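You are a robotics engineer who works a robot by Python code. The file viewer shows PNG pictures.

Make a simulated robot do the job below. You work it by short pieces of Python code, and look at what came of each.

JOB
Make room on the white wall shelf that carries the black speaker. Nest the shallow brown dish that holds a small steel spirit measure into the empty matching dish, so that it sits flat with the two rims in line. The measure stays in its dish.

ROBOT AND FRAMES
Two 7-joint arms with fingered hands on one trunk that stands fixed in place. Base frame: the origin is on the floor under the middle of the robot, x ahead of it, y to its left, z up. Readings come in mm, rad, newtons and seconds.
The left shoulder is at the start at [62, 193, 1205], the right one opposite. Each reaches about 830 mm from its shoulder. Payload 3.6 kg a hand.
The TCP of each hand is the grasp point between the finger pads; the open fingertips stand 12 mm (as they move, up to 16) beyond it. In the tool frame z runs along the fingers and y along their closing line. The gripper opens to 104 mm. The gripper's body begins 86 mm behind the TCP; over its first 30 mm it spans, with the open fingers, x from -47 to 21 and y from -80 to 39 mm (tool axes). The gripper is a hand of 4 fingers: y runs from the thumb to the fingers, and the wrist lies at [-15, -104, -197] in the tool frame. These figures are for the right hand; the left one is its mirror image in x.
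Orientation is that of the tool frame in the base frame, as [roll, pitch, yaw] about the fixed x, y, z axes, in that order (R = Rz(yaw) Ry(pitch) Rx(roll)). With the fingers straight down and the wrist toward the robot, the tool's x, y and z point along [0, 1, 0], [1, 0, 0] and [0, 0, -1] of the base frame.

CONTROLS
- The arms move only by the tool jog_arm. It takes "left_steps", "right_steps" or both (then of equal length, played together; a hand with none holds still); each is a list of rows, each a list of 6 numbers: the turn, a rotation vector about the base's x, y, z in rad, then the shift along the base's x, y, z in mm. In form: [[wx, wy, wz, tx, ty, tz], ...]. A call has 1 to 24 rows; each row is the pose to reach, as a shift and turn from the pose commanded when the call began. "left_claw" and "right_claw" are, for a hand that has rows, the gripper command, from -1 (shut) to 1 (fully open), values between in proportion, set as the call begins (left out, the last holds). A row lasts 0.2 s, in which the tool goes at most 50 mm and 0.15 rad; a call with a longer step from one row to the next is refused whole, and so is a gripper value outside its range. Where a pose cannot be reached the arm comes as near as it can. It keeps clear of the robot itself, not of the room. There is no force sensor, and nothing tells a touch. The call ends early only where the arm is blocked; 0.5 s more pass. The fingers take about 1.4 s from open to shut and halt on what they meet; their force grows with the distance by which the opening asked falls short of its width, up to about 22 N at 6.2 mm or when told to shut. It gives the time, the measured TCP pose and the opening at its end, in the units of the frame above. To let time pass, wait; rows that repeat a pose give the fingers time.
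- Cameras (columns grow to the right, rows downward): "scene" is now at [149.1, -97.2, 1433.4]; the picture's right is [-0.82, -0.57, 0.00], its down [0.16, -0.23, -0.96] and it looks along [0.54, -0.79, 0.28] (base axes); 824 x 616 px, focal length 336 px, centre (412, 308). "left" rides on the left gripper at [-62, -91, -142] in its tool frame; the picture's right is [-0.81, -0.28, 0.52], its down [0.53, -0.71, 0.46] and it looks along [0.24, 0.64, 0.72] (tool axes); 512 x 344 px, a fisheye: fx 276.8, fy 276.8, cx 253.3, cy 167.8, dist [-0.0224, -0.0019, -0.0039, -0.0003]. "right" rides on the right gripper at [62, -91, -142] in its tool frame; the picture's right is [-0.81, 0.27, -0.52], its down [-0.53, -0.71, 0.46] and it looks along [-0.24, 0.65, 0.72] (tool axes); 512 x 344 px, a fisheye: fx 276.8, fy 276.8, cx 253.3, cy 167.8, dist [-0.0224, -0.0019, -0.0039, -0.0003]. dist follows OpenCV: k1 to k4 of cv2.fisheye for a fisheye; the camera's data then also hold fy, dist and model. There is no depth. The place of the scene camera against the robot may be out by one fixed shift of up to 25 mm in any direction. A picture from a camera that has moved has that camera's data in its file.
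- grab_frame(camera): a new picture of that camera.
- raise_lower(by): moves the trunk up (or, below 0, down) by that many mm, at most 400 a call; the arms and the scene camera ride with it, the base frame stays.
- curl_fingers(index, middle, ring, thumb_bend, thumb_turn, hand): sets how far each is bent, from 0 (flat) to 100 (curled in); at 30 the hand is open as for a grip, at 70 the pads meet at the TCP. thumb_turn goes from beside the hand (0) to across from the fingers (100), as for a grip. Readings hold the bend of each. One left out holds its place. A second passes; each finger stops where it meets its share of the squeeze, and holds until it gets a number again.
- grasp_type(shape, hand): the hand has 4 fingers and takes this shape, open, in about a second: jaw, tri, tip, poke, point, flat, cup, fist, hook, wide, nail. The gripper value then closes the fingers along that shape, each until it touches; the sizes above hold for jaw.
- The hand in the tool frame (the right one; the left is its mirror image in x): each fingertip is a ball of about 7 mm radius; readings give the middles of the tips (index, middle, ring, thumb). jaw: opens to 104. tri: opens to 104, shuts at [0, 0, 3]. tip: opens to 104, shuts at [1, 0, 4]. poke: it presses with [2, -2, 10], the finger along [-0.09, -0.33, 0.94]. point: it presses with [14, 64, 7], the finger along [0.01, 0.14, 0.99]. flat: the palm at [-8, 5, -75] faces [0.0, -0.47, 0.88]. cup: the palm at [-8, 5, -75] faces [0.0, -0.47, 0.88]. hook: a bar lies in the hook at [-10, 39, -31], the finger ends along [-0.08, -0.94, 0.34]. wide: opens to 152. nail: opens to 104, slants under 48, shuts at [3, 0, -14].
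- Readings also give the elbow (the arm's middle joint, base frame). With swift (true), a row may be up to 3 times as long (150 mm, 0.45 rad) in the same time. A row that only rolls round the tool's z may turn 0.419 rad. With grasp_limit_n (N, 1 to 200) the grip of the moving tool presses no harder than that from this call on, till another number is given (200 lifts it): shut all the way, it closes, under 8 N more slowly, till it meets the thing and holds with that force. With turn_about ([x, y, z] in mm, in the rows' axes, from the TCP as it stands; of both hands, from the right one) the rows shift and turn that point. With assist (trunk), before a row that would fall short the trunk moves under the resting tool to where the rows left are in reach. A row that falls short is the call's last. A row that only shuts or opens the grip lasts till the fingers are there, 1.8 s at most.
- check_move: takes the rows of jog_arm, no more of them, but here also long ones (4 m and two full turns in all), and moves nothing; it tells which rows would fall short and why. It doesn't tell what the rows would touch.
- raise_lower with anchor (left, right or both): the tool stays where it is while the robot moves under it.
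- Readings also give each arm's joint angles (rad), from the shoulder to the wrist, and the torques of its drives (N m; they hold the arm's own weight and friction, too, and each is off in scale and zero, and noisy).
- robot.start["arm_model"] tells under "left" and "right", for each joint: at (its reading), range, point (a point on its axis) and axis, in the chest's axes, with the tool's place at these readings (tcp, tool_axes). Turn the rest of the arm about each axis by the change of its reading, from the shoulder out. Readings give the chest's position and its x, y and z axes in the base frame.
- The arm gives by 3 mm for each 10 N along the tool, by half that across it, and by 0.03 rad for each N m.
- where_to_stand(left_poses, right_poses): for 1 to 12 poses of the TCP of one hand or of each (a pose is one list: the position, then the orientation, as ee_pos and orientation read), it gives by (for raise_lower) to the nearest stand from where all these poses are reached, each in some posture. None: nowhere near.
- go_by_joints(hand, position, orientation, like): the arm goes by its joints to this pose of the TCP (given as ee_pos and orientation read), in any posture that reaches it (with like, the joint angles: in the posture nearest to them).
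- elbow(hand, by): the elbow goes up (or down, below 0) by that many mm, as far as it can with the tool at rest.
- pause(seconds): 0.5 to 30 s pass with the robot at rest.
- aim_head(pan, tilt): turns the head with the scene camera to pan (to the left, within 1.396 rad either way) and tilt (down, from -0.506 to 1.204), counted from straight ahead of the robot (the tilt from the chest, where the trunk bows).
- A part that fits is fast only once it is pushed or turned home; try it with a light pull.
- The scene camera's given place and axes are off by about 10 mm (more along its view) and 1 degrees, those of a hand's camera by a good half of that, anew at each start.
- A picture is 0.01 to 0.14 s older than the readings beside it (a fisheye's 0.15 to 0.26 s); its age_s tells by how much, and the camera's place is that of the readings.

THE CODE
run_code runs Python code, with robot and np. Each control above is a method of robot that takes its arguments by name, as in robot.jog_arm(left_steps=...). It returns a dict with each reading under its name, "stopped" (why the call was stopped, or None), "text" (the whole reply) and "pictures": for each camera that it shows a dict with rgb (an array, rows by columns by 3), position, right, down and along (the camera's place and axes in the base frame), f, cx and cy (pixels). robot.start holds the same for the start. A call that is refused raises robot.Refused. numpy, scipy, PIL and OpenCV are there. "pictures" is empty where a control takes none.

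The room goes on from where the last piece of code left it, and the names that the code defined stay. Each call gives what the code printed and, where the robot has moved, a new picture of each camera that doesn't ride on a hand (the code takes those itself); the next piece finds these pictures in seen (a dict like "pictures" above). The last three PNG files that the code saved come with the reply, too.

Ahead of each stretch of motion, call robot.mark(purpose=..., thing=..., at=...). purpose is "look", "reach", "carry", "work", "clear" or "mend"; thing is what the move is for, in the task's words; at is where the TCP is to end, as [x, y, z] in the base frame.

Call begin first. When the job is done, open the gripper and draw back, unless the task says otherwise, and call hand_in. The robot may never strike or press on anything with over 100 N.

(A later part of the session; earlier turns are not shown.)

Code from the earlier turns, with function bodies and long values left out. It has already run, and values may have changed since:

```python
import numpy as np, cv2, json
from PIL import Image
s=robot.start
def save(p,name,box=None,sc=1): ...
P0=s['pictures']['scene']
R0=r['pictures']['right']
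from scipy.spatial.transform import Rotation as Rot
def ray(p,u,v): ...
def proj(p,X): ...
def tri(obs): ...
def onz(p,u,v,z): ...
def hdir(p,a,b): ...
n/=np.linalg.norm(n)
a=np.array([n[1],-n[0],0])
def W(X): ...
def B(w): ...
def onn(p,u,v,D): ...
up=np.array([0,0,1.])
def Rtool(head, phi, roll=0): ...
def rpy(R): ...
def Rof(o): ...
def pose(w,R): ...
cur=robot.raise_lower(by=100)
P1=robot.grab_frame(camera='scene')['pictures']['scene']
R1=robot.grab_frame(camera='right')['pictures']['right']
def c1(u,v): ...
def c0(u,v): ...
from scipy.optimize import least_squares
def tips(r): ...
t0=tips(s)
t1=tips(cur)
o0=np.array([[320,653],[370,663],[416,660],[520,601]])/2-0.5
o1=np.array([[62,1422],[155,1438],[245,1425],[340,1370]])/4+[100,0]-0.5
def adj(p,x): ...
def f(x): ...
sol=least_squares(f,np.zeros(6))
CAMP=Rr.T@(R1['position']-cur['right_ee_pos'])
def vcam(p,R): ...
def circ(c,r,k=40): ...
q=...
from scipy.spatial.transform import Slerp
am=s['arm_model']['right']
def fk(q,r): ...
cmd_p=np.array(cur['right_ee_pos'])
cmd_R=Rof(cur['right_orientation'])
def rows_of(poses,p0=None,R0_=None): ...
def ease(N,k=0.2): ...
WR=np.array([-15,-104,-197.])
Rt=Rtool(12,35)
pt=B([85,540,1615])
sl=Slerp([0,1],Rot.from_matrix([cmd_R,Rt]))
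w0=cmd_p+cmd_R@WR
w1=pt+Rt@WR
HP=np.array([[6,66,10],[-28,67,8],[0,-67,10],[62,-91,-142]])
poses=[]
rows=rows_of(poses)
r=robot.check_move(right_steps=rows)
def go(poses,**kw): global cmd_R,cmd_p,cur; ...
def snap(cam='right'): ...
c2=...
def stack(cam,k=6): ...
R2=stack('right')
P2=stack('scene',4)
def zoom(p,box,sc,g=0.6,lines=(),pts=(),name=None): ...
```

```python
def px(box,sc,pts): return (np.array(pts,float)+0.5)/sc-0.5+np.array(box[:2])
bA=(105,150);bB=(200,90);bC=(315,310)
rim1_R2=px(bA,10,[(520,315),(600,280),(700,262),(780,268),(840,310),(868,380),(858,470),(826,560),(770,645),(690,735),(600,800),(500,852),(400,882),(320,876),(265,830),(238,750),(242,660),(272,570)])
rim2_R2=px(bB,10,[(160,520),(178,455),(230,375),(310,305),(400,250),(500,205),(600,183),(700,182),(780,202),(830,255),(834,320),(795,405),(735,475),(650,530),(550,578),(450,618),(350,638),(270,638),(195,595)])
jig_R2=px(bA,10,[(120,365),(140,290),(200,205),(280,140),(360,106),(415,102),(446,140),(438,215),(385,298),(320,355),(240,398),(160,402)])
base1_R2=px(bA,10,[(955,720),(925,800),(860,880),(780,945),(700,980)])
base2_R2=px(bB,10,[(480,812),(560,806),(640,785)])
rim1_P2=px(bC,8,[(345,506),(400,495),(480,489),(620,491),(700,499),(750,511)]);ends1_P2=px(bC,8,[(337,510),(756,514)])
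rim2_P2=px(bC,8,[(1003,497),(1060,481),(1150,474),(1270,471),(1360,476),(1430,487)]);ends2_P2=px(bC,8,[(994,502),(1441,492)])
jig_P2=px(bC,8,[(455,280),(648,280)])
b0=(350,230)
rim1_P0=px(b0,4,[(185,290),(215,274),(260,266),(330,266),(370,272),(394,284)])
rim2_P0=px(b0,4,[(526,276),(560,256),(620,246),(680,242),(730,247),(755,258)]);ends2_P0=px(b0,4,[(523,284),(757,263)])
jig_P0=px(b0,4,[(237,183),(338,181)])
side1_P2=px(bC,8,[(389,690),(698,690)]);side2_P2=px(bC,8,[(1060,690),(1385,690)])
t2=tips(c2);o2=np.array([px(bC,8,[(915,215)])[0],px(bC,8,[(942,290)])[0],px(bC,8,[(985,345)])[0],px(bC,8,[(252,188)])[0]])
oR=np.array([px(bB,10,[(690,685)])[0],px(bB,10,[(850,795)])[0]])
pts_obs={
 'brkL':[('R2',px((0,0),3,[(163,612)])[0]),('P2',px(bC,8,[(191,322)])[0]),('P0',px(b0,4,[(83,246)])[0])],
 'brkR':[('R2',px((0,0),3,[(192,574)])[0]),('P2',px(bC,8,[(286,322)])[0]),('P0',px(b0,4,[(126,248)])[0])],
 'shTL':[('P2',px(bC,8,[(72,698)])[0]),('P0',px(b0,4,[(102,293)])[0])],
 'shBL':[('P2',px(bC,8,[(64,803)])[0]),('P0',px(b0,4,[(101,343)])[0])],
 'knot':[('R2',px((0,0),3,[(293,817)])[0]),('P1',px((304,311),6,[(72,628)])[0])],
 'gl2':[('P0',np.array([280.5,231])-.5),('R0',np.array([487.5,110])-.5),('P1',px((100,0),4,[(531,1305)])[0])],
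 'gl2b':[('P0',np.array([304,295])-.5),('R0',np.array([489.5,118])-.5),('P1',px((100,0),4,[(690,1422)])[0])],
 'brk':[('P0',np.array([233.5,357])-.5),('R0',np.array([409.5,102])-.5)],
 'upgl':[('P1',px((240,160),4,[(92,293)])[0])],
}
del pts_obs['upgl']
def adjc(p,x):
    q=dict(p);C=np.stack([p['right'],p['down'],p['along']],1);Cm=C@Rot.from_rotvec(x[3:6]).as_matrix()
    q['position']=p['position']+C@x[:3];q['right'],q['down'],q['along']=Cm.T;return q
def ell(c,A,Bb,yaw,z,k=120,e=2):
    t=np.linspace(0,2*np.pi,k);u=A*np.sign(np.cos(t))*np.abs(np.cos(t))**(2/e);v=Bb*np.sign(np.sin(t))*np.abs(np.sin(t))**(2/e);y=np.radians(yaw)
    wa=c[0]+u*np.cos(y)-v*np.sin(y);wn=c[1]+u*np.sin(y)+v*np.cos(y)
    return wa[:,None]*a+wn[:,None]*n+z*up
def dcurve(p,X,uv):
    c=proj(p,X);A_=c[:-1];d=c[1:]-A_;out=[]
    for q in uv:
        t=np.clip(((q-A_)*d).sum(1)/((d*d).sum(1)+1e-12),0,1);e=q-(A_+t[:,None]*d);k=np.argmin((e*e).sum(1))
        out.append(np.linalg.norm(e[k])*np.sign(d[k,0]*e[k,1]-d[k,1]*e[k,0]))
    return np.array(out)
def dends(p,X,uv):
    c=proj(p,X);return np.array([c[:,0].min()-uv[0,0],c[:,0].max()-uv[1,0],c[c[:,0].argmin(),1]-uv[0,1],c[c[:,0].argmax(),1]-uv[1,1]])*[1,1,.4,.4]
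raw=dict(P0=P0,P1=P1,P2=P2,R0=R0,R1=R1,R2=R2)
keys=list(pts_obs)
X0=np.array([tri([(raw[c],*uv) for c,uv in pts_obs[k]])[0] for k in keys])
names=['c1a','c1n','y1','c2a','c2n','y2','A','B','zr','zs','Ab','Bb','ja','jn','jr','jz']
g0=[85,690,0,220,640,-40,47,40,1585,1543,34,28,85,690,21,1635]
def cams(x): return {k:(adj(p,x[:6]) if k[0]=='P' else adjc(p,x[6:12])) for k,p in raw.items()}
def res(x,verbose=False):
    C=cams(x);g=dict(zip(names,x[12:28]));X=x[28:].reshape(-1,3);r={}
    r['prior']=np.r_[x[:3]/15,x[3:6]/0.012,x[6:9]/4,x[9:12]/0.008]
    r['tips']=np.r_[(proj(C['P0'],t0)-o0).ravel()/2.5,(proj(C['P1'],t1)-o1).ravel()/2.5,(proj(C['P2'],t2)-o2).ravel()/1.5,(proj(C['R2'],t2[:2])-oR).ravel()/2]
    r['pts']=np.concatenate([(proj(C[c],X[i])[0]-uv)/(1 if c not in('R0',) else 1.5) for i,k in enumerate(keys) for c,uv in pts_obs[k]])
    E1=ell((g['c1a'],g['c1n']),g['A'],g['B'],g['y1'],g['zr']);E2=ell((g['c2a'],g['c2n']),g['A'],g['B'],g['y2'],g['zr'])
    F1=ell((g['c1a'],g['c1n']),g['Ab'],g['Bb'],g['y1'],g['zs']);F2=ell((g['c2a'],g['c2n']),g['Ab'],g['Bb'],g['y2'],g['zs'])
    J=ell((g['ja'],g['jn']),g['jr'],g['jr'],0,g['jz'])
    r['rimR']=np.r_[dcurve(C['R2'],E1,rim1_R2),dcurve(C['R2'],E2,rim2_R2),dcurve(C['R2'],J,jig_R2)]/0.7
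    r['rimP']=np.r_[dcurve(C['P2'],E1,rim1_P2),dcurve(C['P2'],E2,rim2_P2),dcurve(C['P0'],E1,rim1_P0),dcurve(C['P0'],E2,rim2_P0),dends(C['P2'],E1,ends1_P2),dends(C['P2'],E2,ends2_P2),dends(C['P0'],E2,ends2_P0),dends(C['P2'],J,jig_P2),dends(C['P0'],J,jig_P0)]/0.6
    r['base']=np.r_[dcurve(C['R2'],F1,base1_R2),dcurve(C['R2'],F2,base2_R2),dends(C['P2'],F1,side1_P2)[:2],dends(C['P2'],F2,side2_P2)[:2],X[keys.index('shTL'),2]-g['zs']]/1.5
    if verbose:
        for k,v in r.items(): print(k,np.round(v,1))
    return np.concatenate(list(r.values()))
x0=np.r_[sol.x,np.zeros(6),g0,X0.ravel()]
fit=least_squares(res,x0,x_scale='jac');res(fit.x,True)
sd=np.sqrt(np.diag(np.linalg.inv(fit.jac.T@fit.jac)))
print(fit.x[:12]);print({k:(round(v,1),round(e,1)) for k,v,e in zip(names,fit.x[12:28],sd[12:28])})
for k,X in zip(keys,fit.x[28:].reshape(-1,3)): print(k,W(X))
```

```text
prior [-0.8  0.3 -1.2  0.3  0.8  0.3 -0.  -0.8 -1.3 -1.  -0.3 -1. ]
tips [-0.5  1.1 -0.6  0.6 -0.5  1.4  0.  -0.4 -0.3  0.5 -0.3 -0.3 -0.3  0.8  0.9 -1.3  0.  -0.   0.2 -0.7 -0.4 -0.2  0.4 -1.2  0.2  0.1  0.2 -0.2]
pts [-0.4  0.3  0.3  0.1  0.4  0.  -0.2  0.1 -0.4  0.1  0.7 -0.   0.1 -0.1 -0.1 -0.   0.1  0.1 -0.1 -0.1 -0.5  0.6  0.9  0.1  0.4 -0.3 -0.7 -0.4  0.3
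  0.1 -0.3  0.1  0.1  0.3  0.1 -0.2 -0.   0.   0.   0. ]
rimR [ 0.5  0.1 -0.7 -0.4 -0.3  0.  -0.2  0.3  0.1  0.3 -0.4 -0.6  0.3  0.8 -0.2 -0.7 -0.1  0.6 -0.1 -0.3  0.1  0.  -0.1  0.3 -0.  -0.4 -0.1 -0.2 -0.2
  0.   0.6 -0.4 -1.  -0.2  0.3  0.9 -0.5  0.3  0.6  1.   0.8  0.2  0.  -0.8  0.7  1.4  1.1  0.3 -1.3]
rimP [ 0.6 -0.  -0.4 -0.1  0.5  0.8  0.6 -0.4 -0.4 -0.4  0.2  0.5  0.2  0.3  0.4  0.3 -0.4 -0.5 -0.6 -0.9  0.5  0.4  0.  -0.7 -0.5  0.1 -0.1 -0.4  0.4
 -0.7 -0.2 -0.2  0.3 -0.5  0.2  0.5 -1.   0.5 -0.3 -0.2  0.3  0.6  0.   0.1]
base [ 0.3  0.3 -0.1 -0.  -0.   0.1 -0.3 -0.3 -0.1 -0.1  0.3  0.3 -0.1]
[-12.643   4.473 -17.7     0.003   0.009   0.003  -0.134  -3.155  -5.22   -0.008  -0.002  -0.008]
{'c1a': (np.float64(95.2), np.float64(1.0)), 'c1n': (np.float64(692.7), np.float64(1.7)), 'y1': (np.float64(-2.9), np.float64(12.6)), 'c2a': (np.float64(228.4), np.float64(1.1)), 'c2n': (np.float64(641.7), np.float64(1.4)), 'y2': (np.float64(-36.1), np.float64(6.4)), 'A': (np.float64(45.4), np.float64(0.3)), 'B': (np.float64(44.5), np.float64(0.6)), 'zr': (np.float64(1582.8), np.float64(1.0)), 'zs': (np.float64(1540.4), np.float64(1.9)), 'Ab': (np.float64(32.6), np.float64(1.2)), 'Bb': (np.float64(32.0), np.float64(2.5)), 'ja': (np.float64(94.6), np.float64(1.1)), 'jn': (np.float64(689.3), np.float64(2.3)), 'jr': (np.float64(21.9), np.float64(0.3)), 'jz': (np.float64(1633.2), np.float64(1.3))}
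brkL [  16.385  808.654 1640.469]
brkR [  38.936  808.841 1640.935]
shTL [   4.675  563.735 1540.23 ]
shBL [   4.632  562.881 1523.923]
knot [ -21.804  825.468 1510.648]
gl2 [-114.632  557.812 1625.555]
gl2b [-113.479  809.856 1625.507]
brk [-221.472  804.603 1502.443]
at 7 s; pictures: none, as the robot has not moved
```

```python
C=cams(fit.x);G=dict(zip(names,fit.x[12:28]))
def tool_of(r): return np.array(r['right_ee_pos']),Rof(r['right_orientation'])
def onx(p,uv,r,x):
    o,R=tool_of(r);c=R.T@(p['position']-o);d=R.T@ray(p,*uv);return c+d*(x-c[0])/d[0]
print('R2 thumb IP',[onx(C['R2'],px((0,0),3,[(700,857)])[0],c2,x) for x in(8,11,14)])
print('P2 thumb IP',[onx(C['P2'],px(bC,8,[(340,118)])[0],c2,x) for x in(-8,-11,-14)])
print('P2 thumb tip',[onx(C['P2'],px(bC,8,[(252,188)])[0],c2,x) for x in(0,)])
print('R2 idx DIP',[onx(C['R2'],px(bB,10,[(700,578)])[0],c2,x) for x in(13,15)],'PIP',[onx(C['R2'],px(bB,10,[(850,460)])[0],c2,x) for x in(14,16)])
print('P2 ring DIP',onx(C['P2'],px(bC,8,[(1040,310)])[0],c2,-35),'PIP',onx(C['P2'],px(bC,8,[(1072,193)])[0],c2,-35),'idx DIP',onx(C['P2'],px(bC,8,[(932,172)])[0],c2,-2),'PIP',onx(C['P2'],px(bC,8,[(932,60)])[0],c2,-2))
# rectified views of the hand on the tool's x=0 plane
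def rect(p,r,x,sc=6):
    o,R=tool_of(r);ys=np.arange(-100,100,1/sc);zs=np.arange(30,-130,-1/sc);Y,Z=np.meshgrid(ys,zs)
    X=np.stack([np.full_like(Y,x),Y,Z],-1).reshape(-1,3)@R.T+o;uv=proj(p,X).reshape(*Y.shape,2).astype(np.float32)
    im=cv2.remap((255*(p['rgb']/255.)**0.7).astype(np.uint8),uv[...,0],uv[...,1],cv2.INTER_CUBIC)
    for y in range(-100,100,20): cv2.line(im,(int((y+100)*sc),0),(int((y+100)*sc),im.shape[0]),(0,255,0),1);cv2.putText(im,str(y),(int((y+100)*sc)+2,14),0,.5,(0,255,0),1)
    for z in range(20,-130,-20): cv2.line(im,(0,int((30-z)*sc)),(im.shape[1],int((30-z)*sc)),(0,255,0),1);cv2.putText(im,str(z),(2,int((30-z)*sc)-2),0,.5,(0,255,0),1)
    return im
save(rect(C['P2'],c2,0),'a.png');save(rect(C['R2'],c2,3),'b.png')
```

```text
R2 thumb IP [array([  8.   , -52.361, -16.452]), array([ 11.   , -54.403, -23.319]), array([ 14.   , -56.444, -30.186])]
P2 thumb IP [array([ -8.   , -51.362, -19.165]), array([-11.   , -52.281, -21.77 ]), array([-14.   , -53.199, -24.375])]
P2 thumb tip [array([  0.   , -59.401,   3.903])]
R2 idx DIP [array([13.   , 55.548, -9.125]), array([ 15.   ,  49.929, -14.421])] PIP [array([ 14.   ,  50.413, -31.251]), array([ 16.   ,  44.885, -35.787])]
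P2 ring DIP [-35.     61.335 -14.754] PIP [-35.     56.369 -40.239] idx DIP [ -2.     52.499 -13.347] PIP [ -2.     43.295 -37.389]
at 7 s; pictures: a.png, b.png
```

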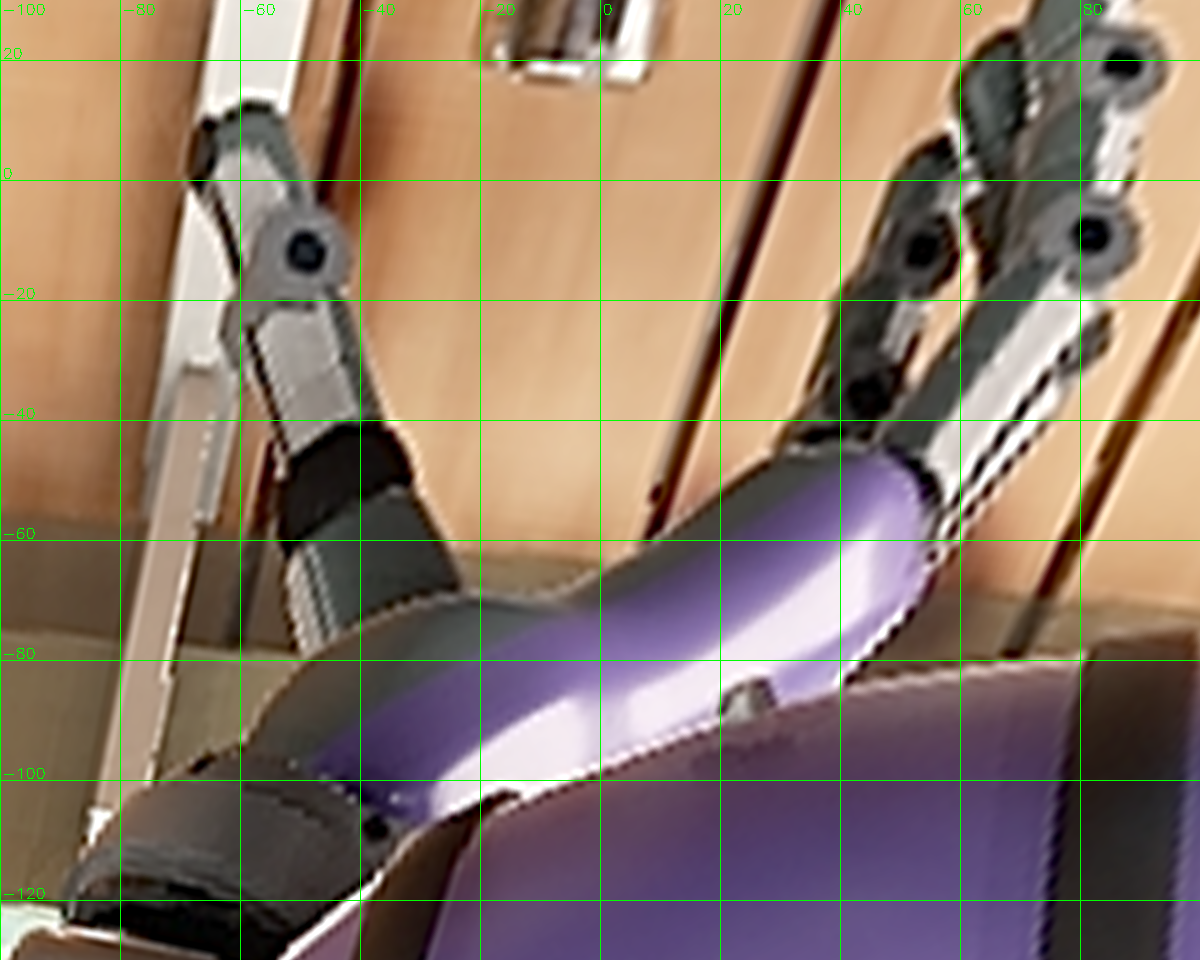

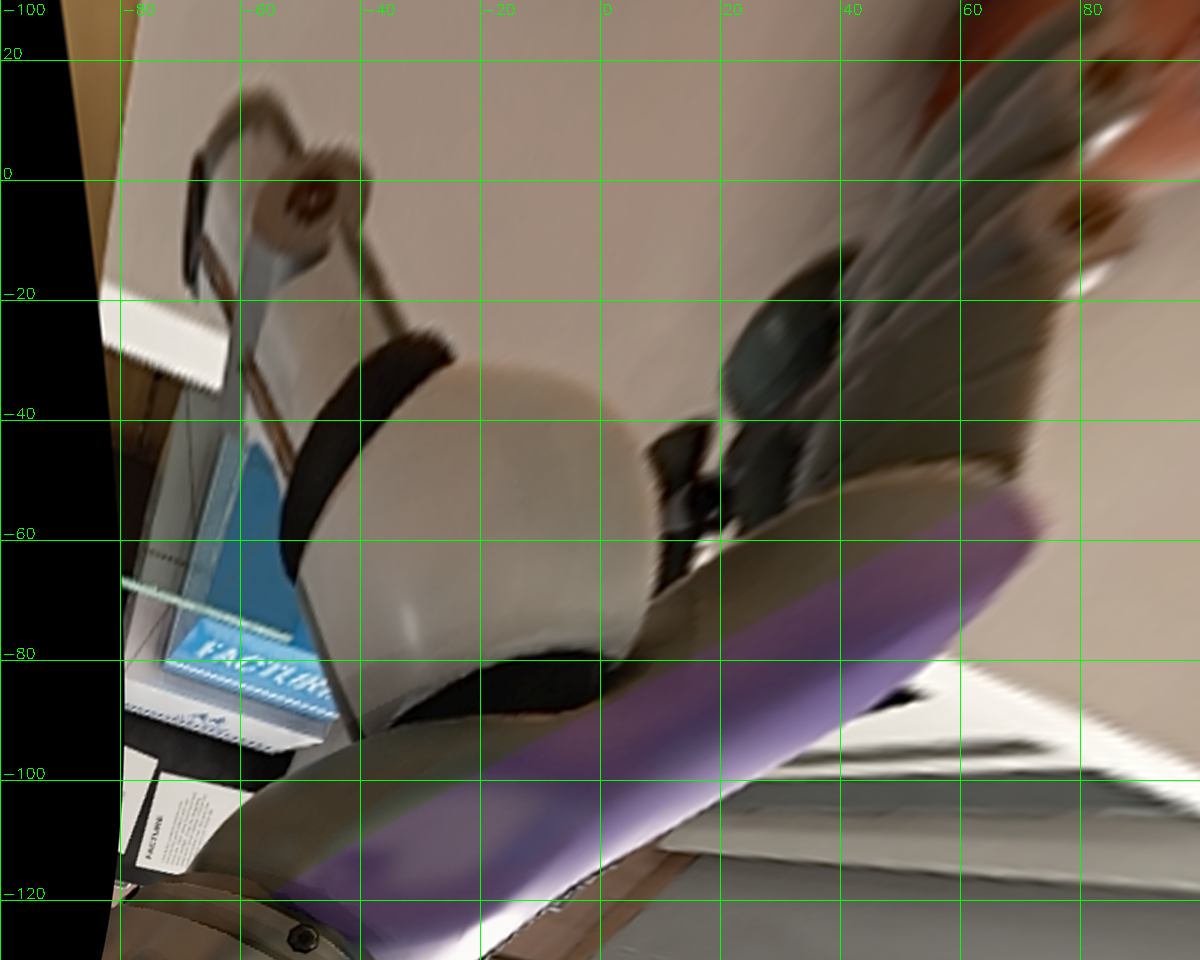

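```python
Dw=812
X=onn(C['P1'],*px((240,160),4,[(203,519)])[0],Dw);print('glass back-left',W(X));zg=X[2]
for uv in [(92,295),(400,322)]: print('front lower edge',W(onz(C['P1'],*px((240,160),4,[uv])[0],zg)))
print('front',W(onz(C['P1'],700,268,zg)))
for uv in [(0,365),(222,172),(490,2)]: print('R2 front lower edge on n=558',W(onn(C['R2'],*px((0,0),3,[uv])[0],558)))
X,e=tri([(C['P1'],*px((240,160),4,[(436,385)])[0]),(C['P0'],389.5,176),(C['R2'],*px((0,0),3,[(55,410)])[0])]);print('bracket tip bottom',W(X),e)
print('bracket root',W(onn(C['P1'],*px((240,160),4,[(430,603)])[0],805)))
# camera box outline in P1 against the lens' known place
o,R=tool_of(dict(right_ee_pos=[366.0,-193.1,1572.1],right_orientation=[-3.138,-0.004,1.573]))
lens=o+R@CAMP;dist=(lens-C['P1']['position'])@C['P1']['along']
for uv in [(150,58),(292,130),(272,300),(122,240),(262,52),(302,68)]:
    d=ray(C['P1'],*px((100,0),4,[uv])[0]);X=C['P1']['position']+d*dist/(d@C['P1']['along']);print('cam outline',R.T@(X-o)-CAMP)
for hd,ph in [(15,20),(22,20),(30,20),(22,25),(22,15)]:
    R=Rtool(hd,ph,6);mid=np.array([-5,8,4.])
    g1=B([95,692,1577])-R@mid;g2=B([228,642,1587])-R@mid
    ps=[(g1,R),(g1+up*30-n*15+a*15,R),(g2+up*45,R),(g2,R)]
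    r=robot.check_move(right_steps=rows_of(ps))
    print(hd,ph,r['text'].split('\n')[0],'cam',[W(p+R@CAMP).round().tolist() for p,_ in ps],'wrist',W(g1+R@WR).round())
print(Rtool(22,20,6)[2])
```

```text
glass back-left [ -92.4    812.    1764.489]
front lower edge [ -97.067  569.685 1764.489]
front lower edge [  10.433  569.756 1764.489]
front [ 648.844  555.732 1764.489]
R2 front lower edge on n=558 [  20.199  558.    1761.683]
R2 front lower edge on n=558 [  62.902  558.    1761.024]
R2 front lower edge on n=558 [ 124.418  558.    1761.879]
bracket tip bottom [  24.479  590.485 1749.629] [0.2, 0.8, 0.5]
bracket root [  27.033  805.    1722.68 ]
cam outline [  9.973  -4.414 -35.994]
cam outline [ -4.28  -20.138 -25.646]
cam outline [ -8.533 -13.542  -1.505]
cam outline [  5.965   3.458 -10.154]
cam outline [  0.914 -18.343 -36.755]
cam outline [ -2.953 -22.876 -34.449]
15 20 every row is in reach cam [[18.0, 554.0, 1681.0], [33.0, 539.0, 1711.0], [151.0, 504.0, 1736.0], [151.0, 504.0, 1691.0]] wrist [  31.  476. 1624.]
22 20 every row is in reach cam [[35.0, 545.0, 1681.0], [50.0, 530.0, 1711.0], [168.0, 495.0, 1736.0], [168.0, 495.0, 1691.0]] wrist [  58.  470. 1624.]
30 20 every row is in reach cam [[56.0, 538.0, 1681.0], [71.0, 523.0, 1711.0], [189.0, 488.0, 1736.0], [189.0, 488.0, 1691.0]] wrist [  89.  467. 1624.]
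22 25 every row is in reach cam [[31.0, 555.0, 1690.0], [46.0, 540.0, 1720.0], [164.0, 505.0, 1745.0], [164.0, 505.0, 1700.0]] wrist [  54.  474. 1641.]
22 15 every row is in reach cam [[40.0, 537.0, 1670.0], [55.0, 522.0, 1700.0], [173.0, 487.0, 1725.0], [173.0, 487.0, 1680.0]] wrist [  61.  466. 1607.]
[ 0.935  0.105 -0.34 ]
at 7 s; pictures: scene
```

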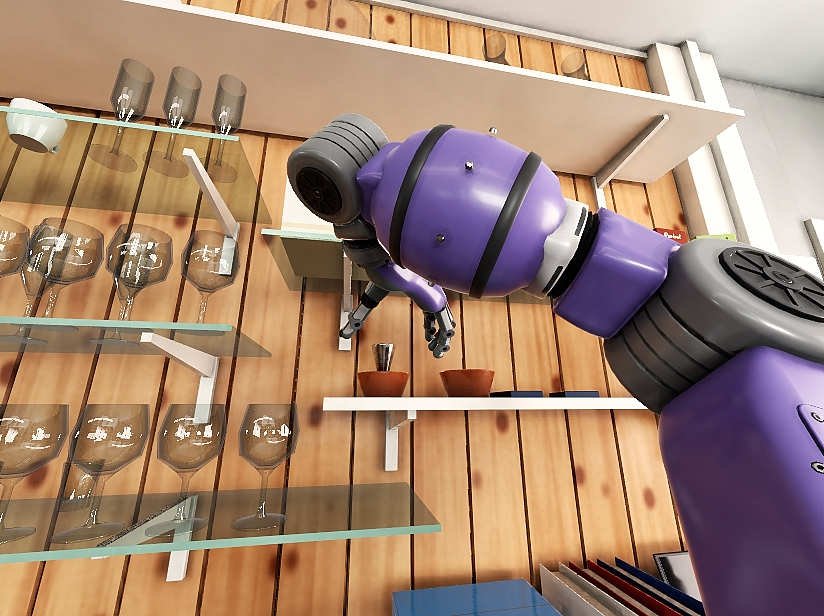

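```python
Rg=Rtool(15,20,6);mid=np.array([-5,8,4.])
fwd=np.cos(np.radians(15))*n-np.sin(np.radians(15))*a
g1=B([95,692,1577])-Rg@mid
pre=g1-fwd*62+up*36
robot.mark(purpose='reach',thing='brown dish with the spirit measure',at=[float(v) for v in g1])
cur=robot.curl_fingers(index=24,middle=24,ring=20,thumb_bend=33,hand='right')
print(cur['right_bend'],cur['right_fingertips'],cur['right_gripper_width'])
def path(keys,N,k=0.25):
    # smooth path from the commanded pose through key poses [(p,R),...]
    from scipy.interpolate import CubicSpline,PchipInterpolator
    Ps=np.array([cmd_p]+[p for p,_ in keys]);Rs=[cmd_R]+[R for _,R in keys]
    d=np.linalg.norm(np.diff(Ps,axis=0),axis=1)+np.array([Rot.from_matrix(Rs[i+1]@Rs[i].T).magnitude()*100 for i in range(len(keys))])+1e-6
    u=np.r_[0,np.cumsum(d)]/d.sum();f=PchipInterpolator(u,Ps);S=Slerp(u,Rot.from_matrix(Rs))
    return [(f(min(t,1)),S(min(t,1)).as_matrix()) for t in ease(N,k)]
ps=path([(pre,Rg)],7)
print([W(p).round().tolist() for p,_ in ps])
go(ps);c3=cur
R3=stack('right');P3=stack('scene',4);save(R3,'a.png',sc=3)
print(R3['position'],cur['right_fingertips'])
```

```text
[24.0, 24.0, 20.0, 33.0, 97.0] [[7.6, 66.6, -1.1], [-10.7, 70.2, 1.2], [-28.9, 74.2, -5.5], [1.1, -56.1, 3.6]] 108.3
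[[86.0, 547.0, 1615.0], [89.0, 561.0, 1616.0], [93.0, 576.0, 1616.0], [96.0, 591.0, 1617.0], [99.0, 606.0, 1617.0], [102.0, 621.0, 1618.0], [103.0, 628.0, 1618.0]]
t 9.3 tcp [ 107.098  625.472 1622.2  ] err [ 3.818 -2.438  4.003] [ 0.001  0.007 -0.003] w 108.1 bend [24.0, 24.0, 20.0, 33.0, 97.0] elbow [ 283.704  300.784 1536.1  ] q [0.164, 2.313, 0.527, 1.625, 1.025, -1.712, 2.471] chest [-18.0, -0.6, 1315.4]
[ 324.5 -371.1 1718.6] [[7.6, 66.6, -1.1], [-10.7, 70.2, 1.2], [-28.9, 74.2, -5.5], [1.1, -56.1, 3.6]]
at 9 s; pictures: scene, a.png
```

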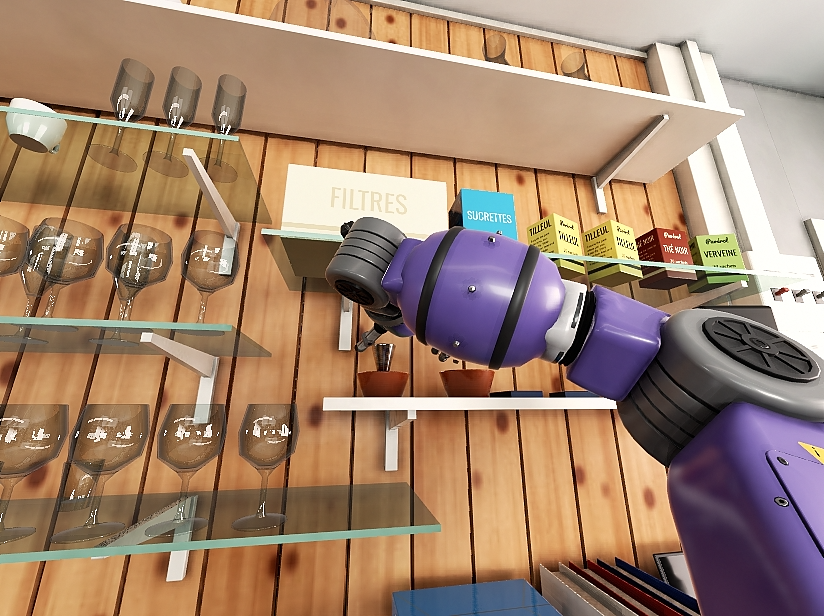

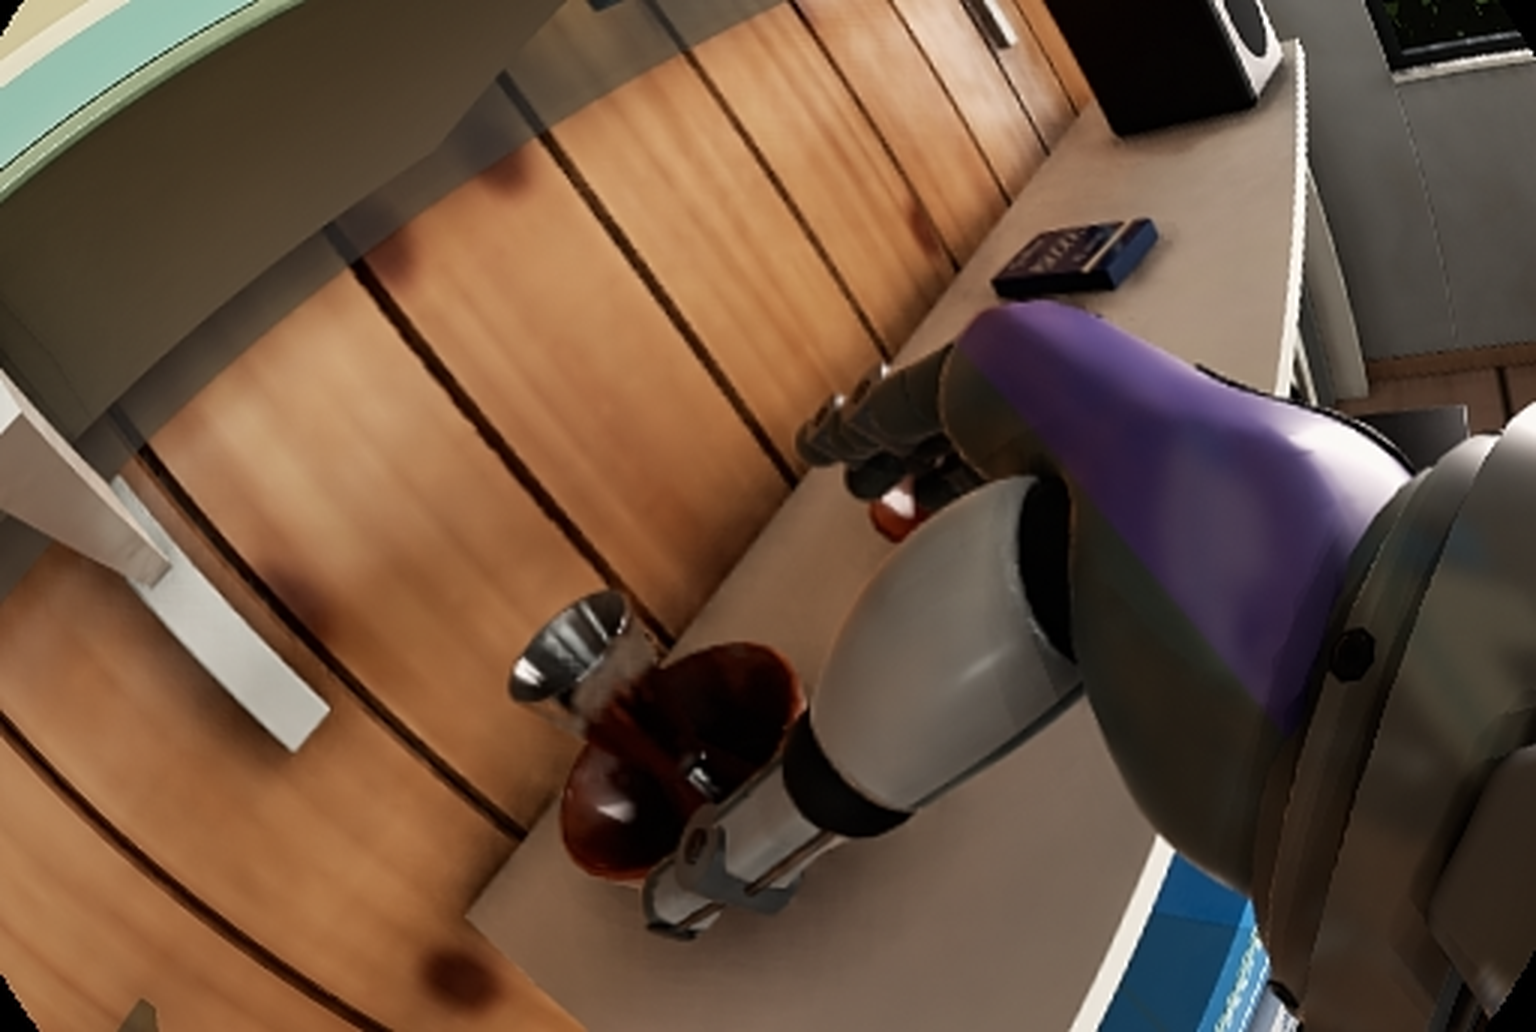

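```python
def read():
    r=robot.grab_frame(camera='right');return r
c3=read();print(W(c3['right_ee_pos']),c3['right_orientation'],c3['right_fingertips'])
def model_lines(G,r=None):
    L=[ell((G['c1a'],G['c1n']),G['A'],G['A'],0,G['zr']),ell((G['c2a'],G['c2n']),G['A'],G['A'],0,G['zr']),ell((G['ja'],G['jn']),G['jr'],G['jr'],0,G['jz'])]
    return L
def ballring(p,X,rad=7):
    d=X-p['position'];d/=np.linalg.norm(d);e1=np.cross(d,up);e1/=np.linalg.norm(e1);e2=np.cross(d,e1);t=np.linspace(0,2*np.pi,30)
    return X+rad*(np.cos(t)[:,None]*e1+np.sin(t)[:,None]*e2)
q=adjc(R3,fit.x[6:12]);qp=adj(P3,fit.x[:6])
zoom(R3,(160,185,285,320),8,name='a.png')
zoom(q,(150,120,340,330),6,lines=model_lines(G)+[(ballring(q,t),(255,255,0)) for t in tips(c3)],name='b.png')
zoom(qp,(315,310,515,420),8,0.8,lines=model_lines(G)+[(ballring(qp,t),(255,255,0)) for t in tips(c3)],name='c.png')
```

```text
Traceback (most recent call last):
  File "code16", line 4, in <module>
    c3=read();print(W(c3['right_ee_pos']),c3['right_orientation'],c3['right_fingertips'])
                      ~~^^^^^^^^^^^^^^^^
KeyError: 'right_ee_pos'
at 9 s; pictures: none, as the robot has not moved
```

```python
print(c3.keys(), c3.get('text'))
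c3=cur
Rr=Rof(s['right_orientation']);CAMP=Rr.T@(R0['position']-s['right_ee_pos']);CAMR=Rr.T@np.stack([R0['right'],R0['down'],R0['along']],1);print(CAMP,CAMR)
def tool_from(p):
    M=np.stack([p['right'],p['down'],p['along']],1)@CAMR.T;R=Rot.from_matrix(M).as_matrix();return p['position']-R@CAMP,R
for nm,p,c in (('R1',R1,dict(right_ee_pos=[366.0,-193.1,1572.1],right_orientation=[-3.138,-0.004,1.573])),('R2',R2,c2),('R3',R3,c3)):
    o,R=tool_from(p);print(nm,W(o),W(c['right_ee_pos']),Rot.from_matrix(R@Rof(c['right_orientation']).T).as_rotvec())
def tips_from(p,c):
    o,R=tool_from(p);return o+np.array(c['right_fingertips'])@R.T
def model_lines(G,r=None):
    return [ell((G['c1a'],G['c1n']),G['A'],G['A'],0,G['zr']),ell((G['c2a'],G['c2n']),G['A'],G['A'],0,G['zr']),ell((G['ja'],G['jn']),G['jr'],G['jr'],0,G['jz'])]
def ballring(p,X,rad=7):
    d=X-p['position'];d/=np.linalg.norm(d);e1=np.cross(d,up);e1/=np.linalg.norm(e1);e2=np.cross(d,e1);t=np.linspace(0,2*np.pi,30)
    return X+rad*(np.cos(t)[:,None]*e1+np.sin(t)[:,None]*e2)
q=adjc(R3,fit.x[6:12]);qp=adj(P3,fit.x[:6]);t3=tips_from(R3,c3)
zoom(R3,(160,185,285,320),8,name='a.png')
zoom(q,(150,120,340,330),6,lines=model_lines(G)+[(ballring(q,t),(255,255,0)) for t in t3],name='b.png')
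zoom(qp,(315,310,515,420),8,0.8,lines=model_lines(G)+[(ballring(qp,t),(255,255,0)) for t in t3],name='c.png')
```

```text
dict_keys(['stopped', 'text', 'taken', 'pictures']) taken
[  61.626  -92.633 -142.345] [[-0.811 -0.533 -0.242]
 [ 0.275 -0.712  0.647]
 [-0.517  0.458  0.724]]
R1 [-121.696  395.942 1571.679] [-119.46   396.198 1572.1  ] [-0.002  0.003 -0.001]
R2 [  89.446  537.787 1619.582] [  87.591  536.866 1619.2  ] [ 0.001 -0.001  0.002]
R3 [ 107.722  626.208 1621.421] [ 107.098  625.472 1622.2  ] [ 0.002  0.001 -0.001]
at 9 s; pictures: a.png, b.png, c.png
```

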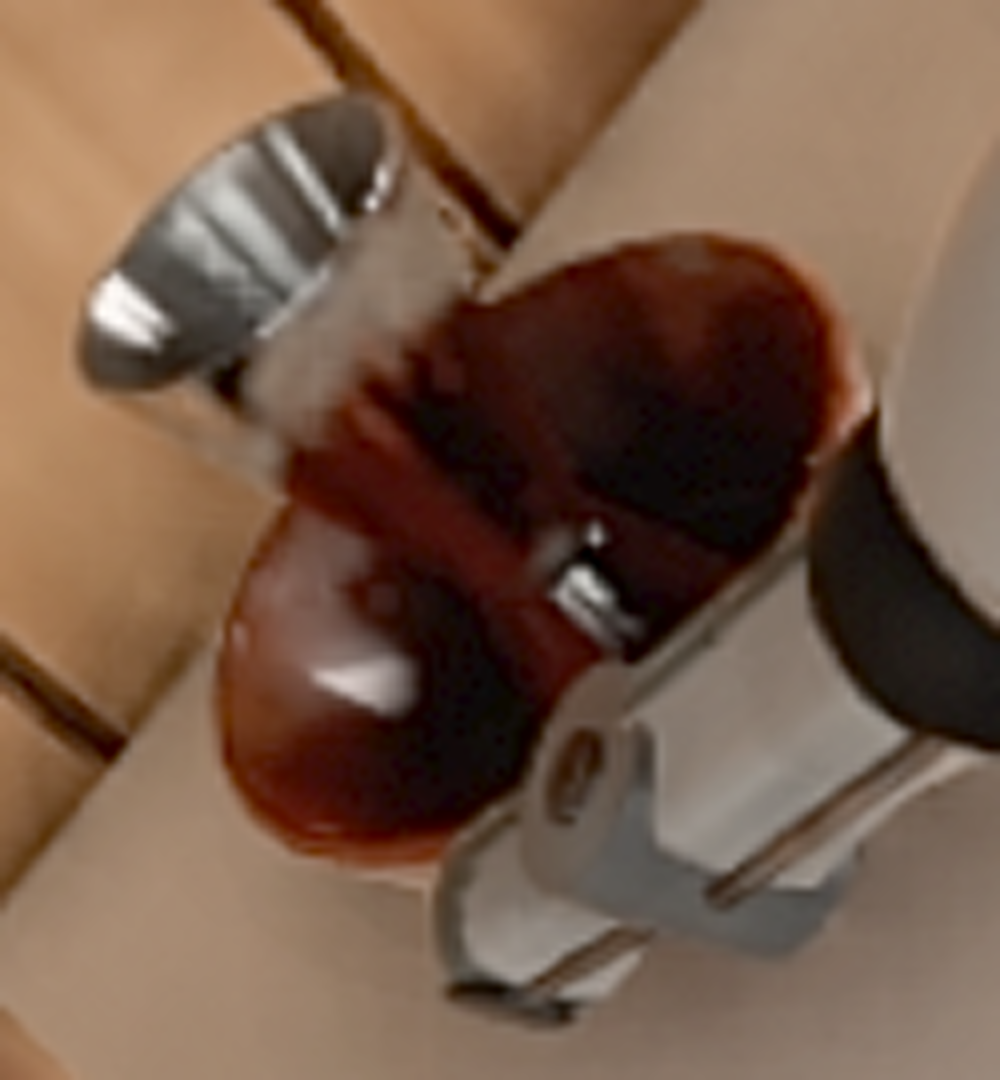

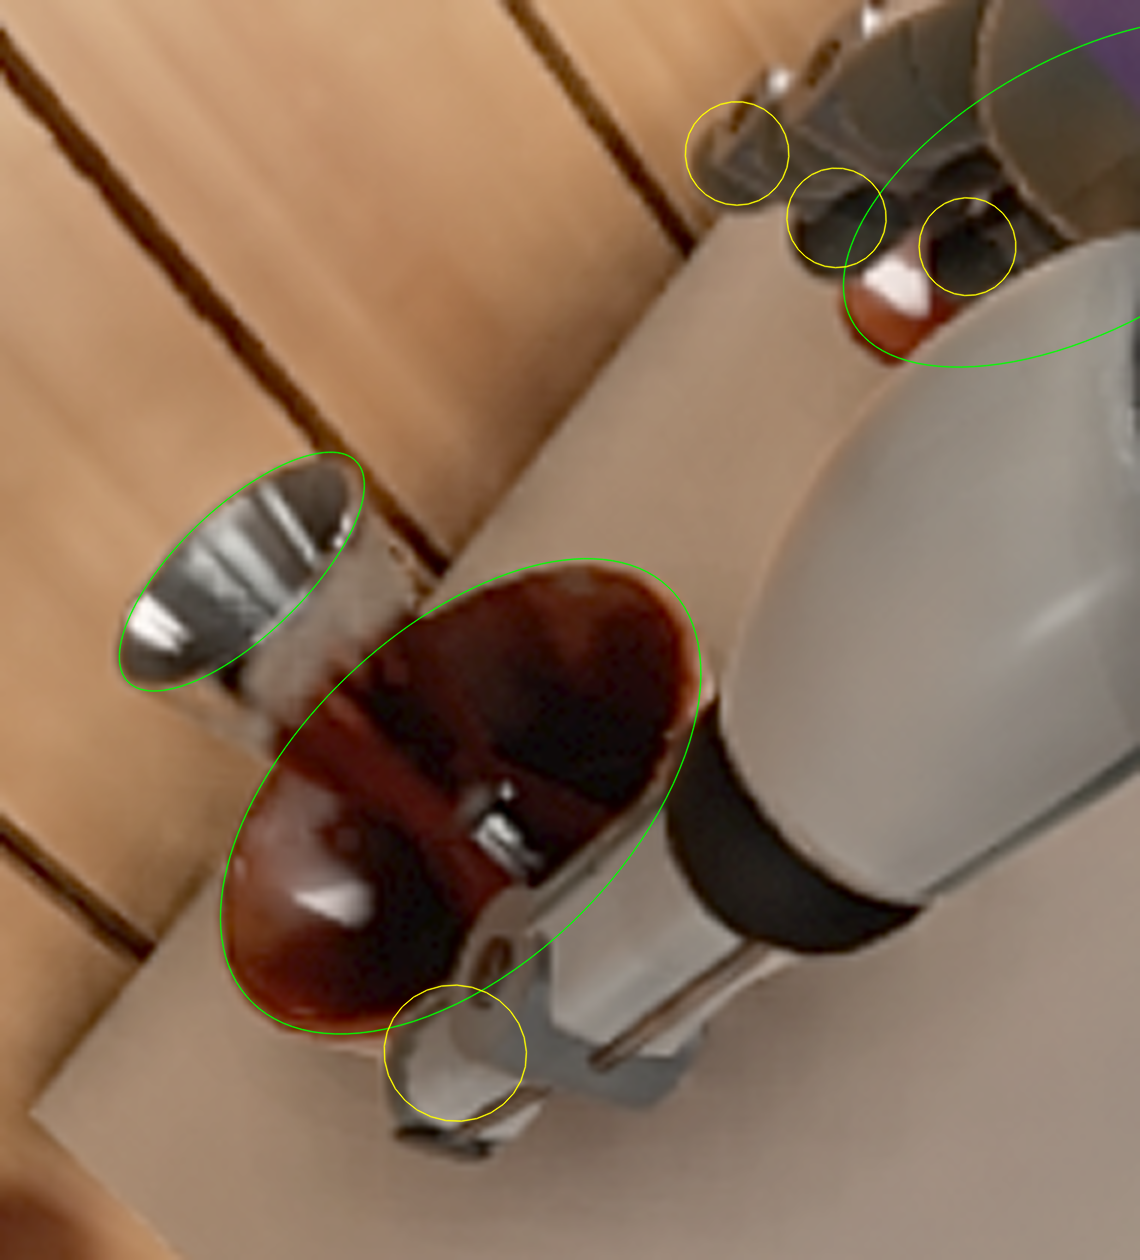

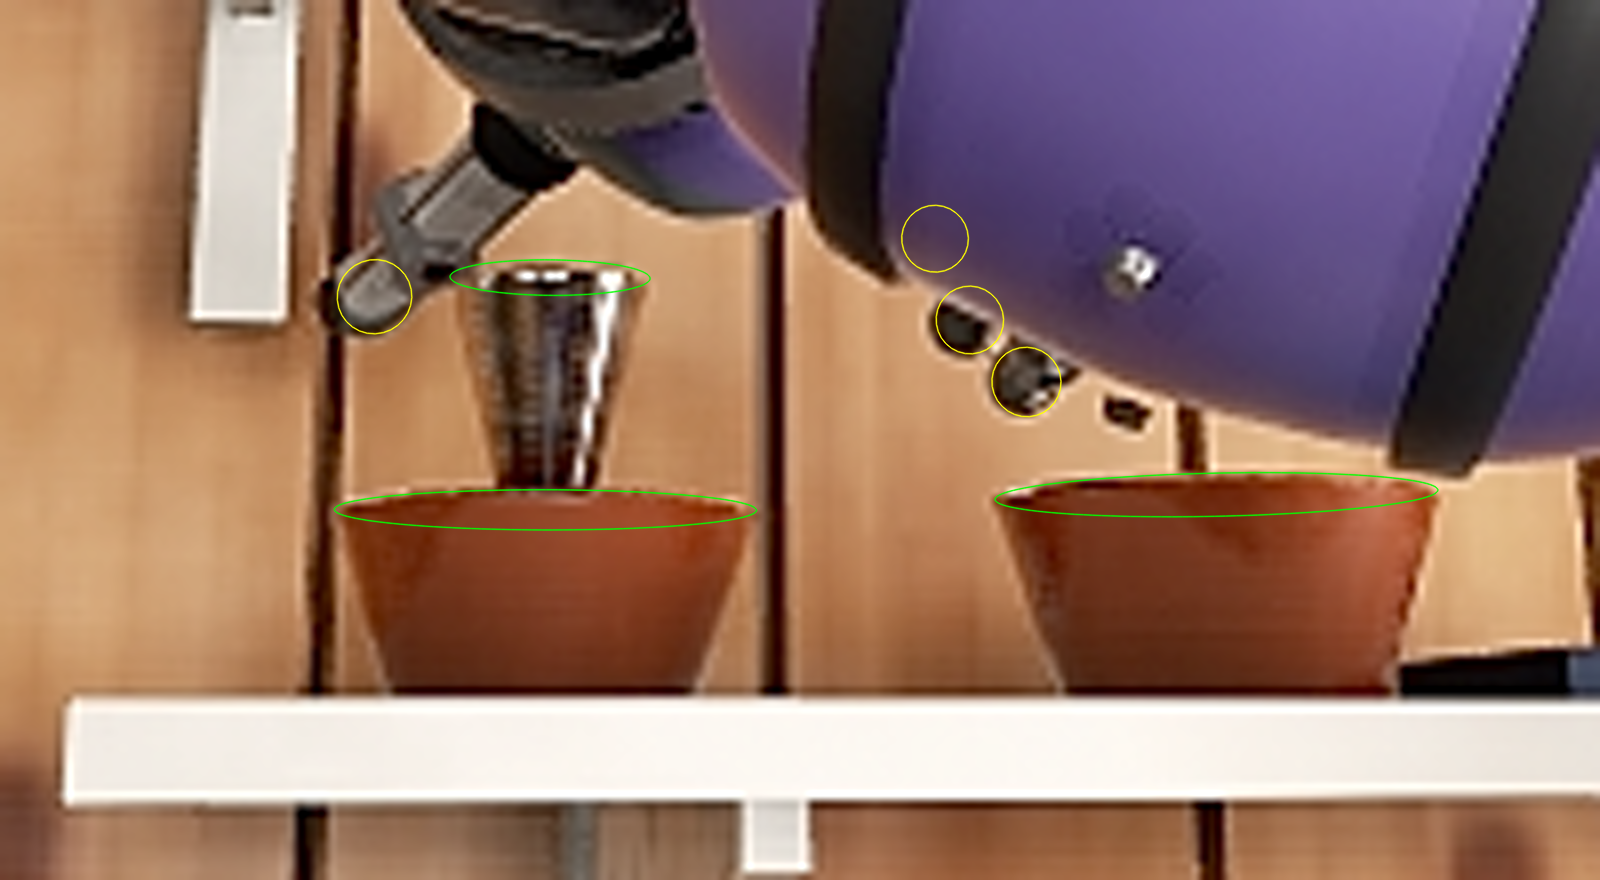

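```python
CAMP=np.array([62.3,-91.3,-142.1])
bD=(160,185)
rim1_R3=px(bD,8,[(490,298),(560,264),(640,238),(710,232),(780,252),(830,305),(846,370),(440,858),(370,866),(300,852),(245,805),(217,720),(220,640),(245,565),(280,508)])
jig_R3=px(bD,8,[(76,350),(95,285),(150,210),(220,145),(290,102),(350,90),(392,115),(395,180),(340,255),(270,325),(190,378),(120,394)])
rim2_R3=px((150,120),6,[(839,300),(855,340),(890,364)])
t2=(tips(c2)+tips_from(R2,c2))/2;t3=(tips(c3)+tips_from(R3,c3))/2
o3=px(bC,8,[(962,322),(1026,384),(369,296)]);oR3=px((150,120),6,[(745,162),(840,232),(457,1060)])
pts_obs['brkL'].append(('R3',px((0,0),3,[(294,753)])[0]));pts_obs['brkR'].append(('R3',px((0,0),3,[(331,710)])[0]));pts_obs['knot'].append(('R3',px((0,0),3,[(457,980)])[0]))
raw.update(R3=R3,P3=P3)
names=['c1a','c1n','c2a','c2n','A','zr','zs','Ab','ja','jn','jr','jz']
def cams(x):
    C={k:(adj(p,x[:6]) if k[0]=='P' else adjc(p,x[6:12])) for k,p in raw.items()}
    C['R2']=adjc(C['R2'],x[12:18]);C['R3']=adjc(C['R3'],x[18:24]);return C
def res(x,verbose=False):
    C=cams(x);g=dict(zip(names,x[24:36]));X=x[36:].reshape(-1,3);r={}
    r['prior']=np.r_[x[:3]/15,x[3:6]/0.012,x[6:9]/4,x[9:12]/0.008,x[12:15]/.6,x[15:18]/.0015,x[18:21]/.6,x[21:24]/.0015]
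    r['tips']=np.r_[(proj(C['P0'],t0)-o0).ravel()/3,(proj(C['P1'],t1)-o1).ravel()/3,(proj(C['P2'],t2)-o2).ravel()/1.2,(proj(C['P3'],t3[1:])-o3).ravel()/0.7,(proj(adjc(R2,x[6:12]),tips_from(R2,c2)[:2])-oR).ravel()/1.2,(proj(adjc(R3,x[6:12]),tips_from(R3,c3)[[0,1,3]])-oR3).ravel()/1.2]
    r['pts']=np.concatenate([(proj(C[c],X[i])[0]-uv)/(1 if c not in('R0',) else 1.5) for i,k in enumerate(keys) for c,uv in pts_obs[k]])
    cc=lambda ka,kn,kr,kz: ell((g[ka],g[kn]),g[kr],g[kr],0,g[kz])
    E1=cc('c1a','c1n','A','zr');E2=cc('c2a','c2n','A','zr');F1=cc('c1a','c1n','Ab','zs');F2=cc('c2a','c2n','Ab','zs');J=cc('ja','jn','jr','jz')
    r['rimR']=np.r_[dcurve(C['R2'],E1,rim1_R2),dcurve(C['R2'],E2,rim2_R2),dcurve(C['R2'],J,jig_R2),dcurve(C['R3'],E1,rim1_R3),dcurve(C['R3'],E2,rim2_R3),dcurve(C['R3'],J,jig_R3)]/0.7
    r['rimP']=np.r_[dcurve(C['P2'],E1,rim1_P2),dcurve(C['P2'],E2,rim2_P2),dcurve(C['P0'],E1,rim1_P0),dcurve(C['P0'],E2,rim2_P0),dends(C['P2'],E1,ends1_P2),dends(C['P2'],E2,ends2_P2),dends(C['P0'],E2,ends2_P0),dends(C['P2'],J,jig_P2),dends(C['P0'],J,jig_P0)]/0.6
    r['base']=np.r_[dcurve(C['R2'],F1,base1_R2),dcurve(C['R2'],F2,base2_R2),dends(C['P2'],F1,side1_P2)[:2],dends(C['P2'],F2,side2_P2)[:2],X[keys.index('shTL'),2]-g['zs']]/1.5
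    if verbose:
        for k,v in r.items(): print(k,np.round(v,1))
    return np.concatenate(list(r.values()))
x0=np.r_[fit.x[:12],np.zeros(12),[G[k] for k in names],fit.x[28:]]
fit2=least_squares(res,x0,x_scale='jac');res(fit2.x,True)
sd=np.sqrt(np.diag(np.linalg.inv(fit2.jac.T@fit2.jac)))
print(fit2.x[:24]);G=dict(zip(names,map(float,fit2.x[24:36])));print({k:(round(v,1),round(float(e),1)) for (k,v),e in zip(G.items(),sd[24:36])})
XS=fit2.x[:6];XH=fit2.x[6:12];C=cams(fit2.x)
print('mid joint in P3 (ring PIP?)',onx(C['P3'],px(bC,8,[(1126,412)])[0],c3,-38))
```

```text
prior [-0.9  0.3 -1.2  0.3  0.6  0.3  0.1 -0.7 -1.6 -0.7 -0.5 -0.9  0.1  0.2 -0.2 -0.5 -0.1 -0.   0.2 -0.6 -0.   0.5  0.2 -0. ]
tips [-0.5  1.  -0.6  0.6 -0.5  1.3 -0.3 -0.2 -0.2  0.5 -0.2 -0.1 -0.3  0.7  0.6 -1.   0.2  0.2  0.4 -0.7 -0.4  0.   0.7 -1.3  0.9 -0.3 -0.5 -0.3  0.2
  0.3  0.4  0.2  0.5 -0.3 -0.8  0.4 -0.2 -0.5  0.1  0.7]
pts [-0.2  0.5  0.2  0.   0.2  0.  -0.1 -0.2  0.3  0.3 -0.4  0.2  0.7  0.  -0.5 -0.2  0.1 -0.1 -0.1 -0.1  0.2  0.1 -0.2 -0.1 -0.7  0.8  0.6 -0.   0.4
 -0.3  0.3 -0.3 -0.8 -0.4  0.4  0.  -0.3  0.1  0.1  0.3  0.1 -0.2 -0.1  0.   0.1  0.1]
rimR [ 0.5  0.1 -0.6 -0.2 -0.3 -0.2 -0.6 -0.2 -0.4 -0.2 -0.7 -0.7  0.3  1.  -0.  -0.8 -0.3  0.4 -0.3 -0.5 -0.2 -0.3 -0.3  0.2 -0.  -0.2  0.3  0.3 -0.
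 -0.   0.3 -0.7 -1.3 -0.5  0.1  0.7 -0.6  0.5  0.6  0.9  0.7 -0.  -0.2 -0.7  1.   1.8  1.5  0.9 -0.7  0.5  0.  -0.  -0.  -0.1 -0.1 -0.   1.   0.8
  0.3 -0.9 -1.2 -0.1  0.4 -0.1  0.1  0.6  0.8 -0.1  0.5  0.4  0.4  0.4 -0.6 -0.8  1.5  0.1 -0.3 -0.6 -1.5]
rimP [ 0.5 -0.1 -0.4 -0.1  0.4  0.8  0.5 -0.4 -0.4 -0.4  0.1  0.5  0.3  0.3  0.4  0.4 -0.4 -0.7 -0.6 -0.8  0.6  0.4 -0.  -0.9 -0.6 -0.  -0.  -0.3  0.4
 -0.5 -0.2 -0.1  0.3 -0.6  0.2  0.5 -0.8  0.5 -0.4 -0.2  0.3  0.5 -0.   0. ]
base [ 0.2  0.2 -0.1 -0.   0.   0.1 -0.3 -0.3 -0.1 -0.2  0.4  0.3 -0.2]
[-13.346   3.994 -17.747   0.004   0.008   0.004   0.256  -2.989  -6.252  -0.006  -0.004  -0.007   0.03    0.124  -0.103  -0.001  -0.     -0.
   0.095  -0.374  -0.009   0.001   0.     -0.   ]
{'c1a': (94.9, 0.6), 'c1n': (693.2, 1.1), 'c2a': (228.6, 0.8), 'c2n': (642.3, 1.0), 'A': (45.4, 0.2), 'zr': (1583.2, 0.5), 'zs': (1540.9, 1.3), 'Ab': (32.6, 1.1), 'ja': (94.6, 0.7), 'jn': (689.6, 1.9), 'jr': (21.9, 0.3), 'jz': (1633.9, 0.9)}
mid joint in P3 (ring PIP?) [-38.     95.148  -6.092]
at 9 s; pictures: none, as the robot has not moved
```

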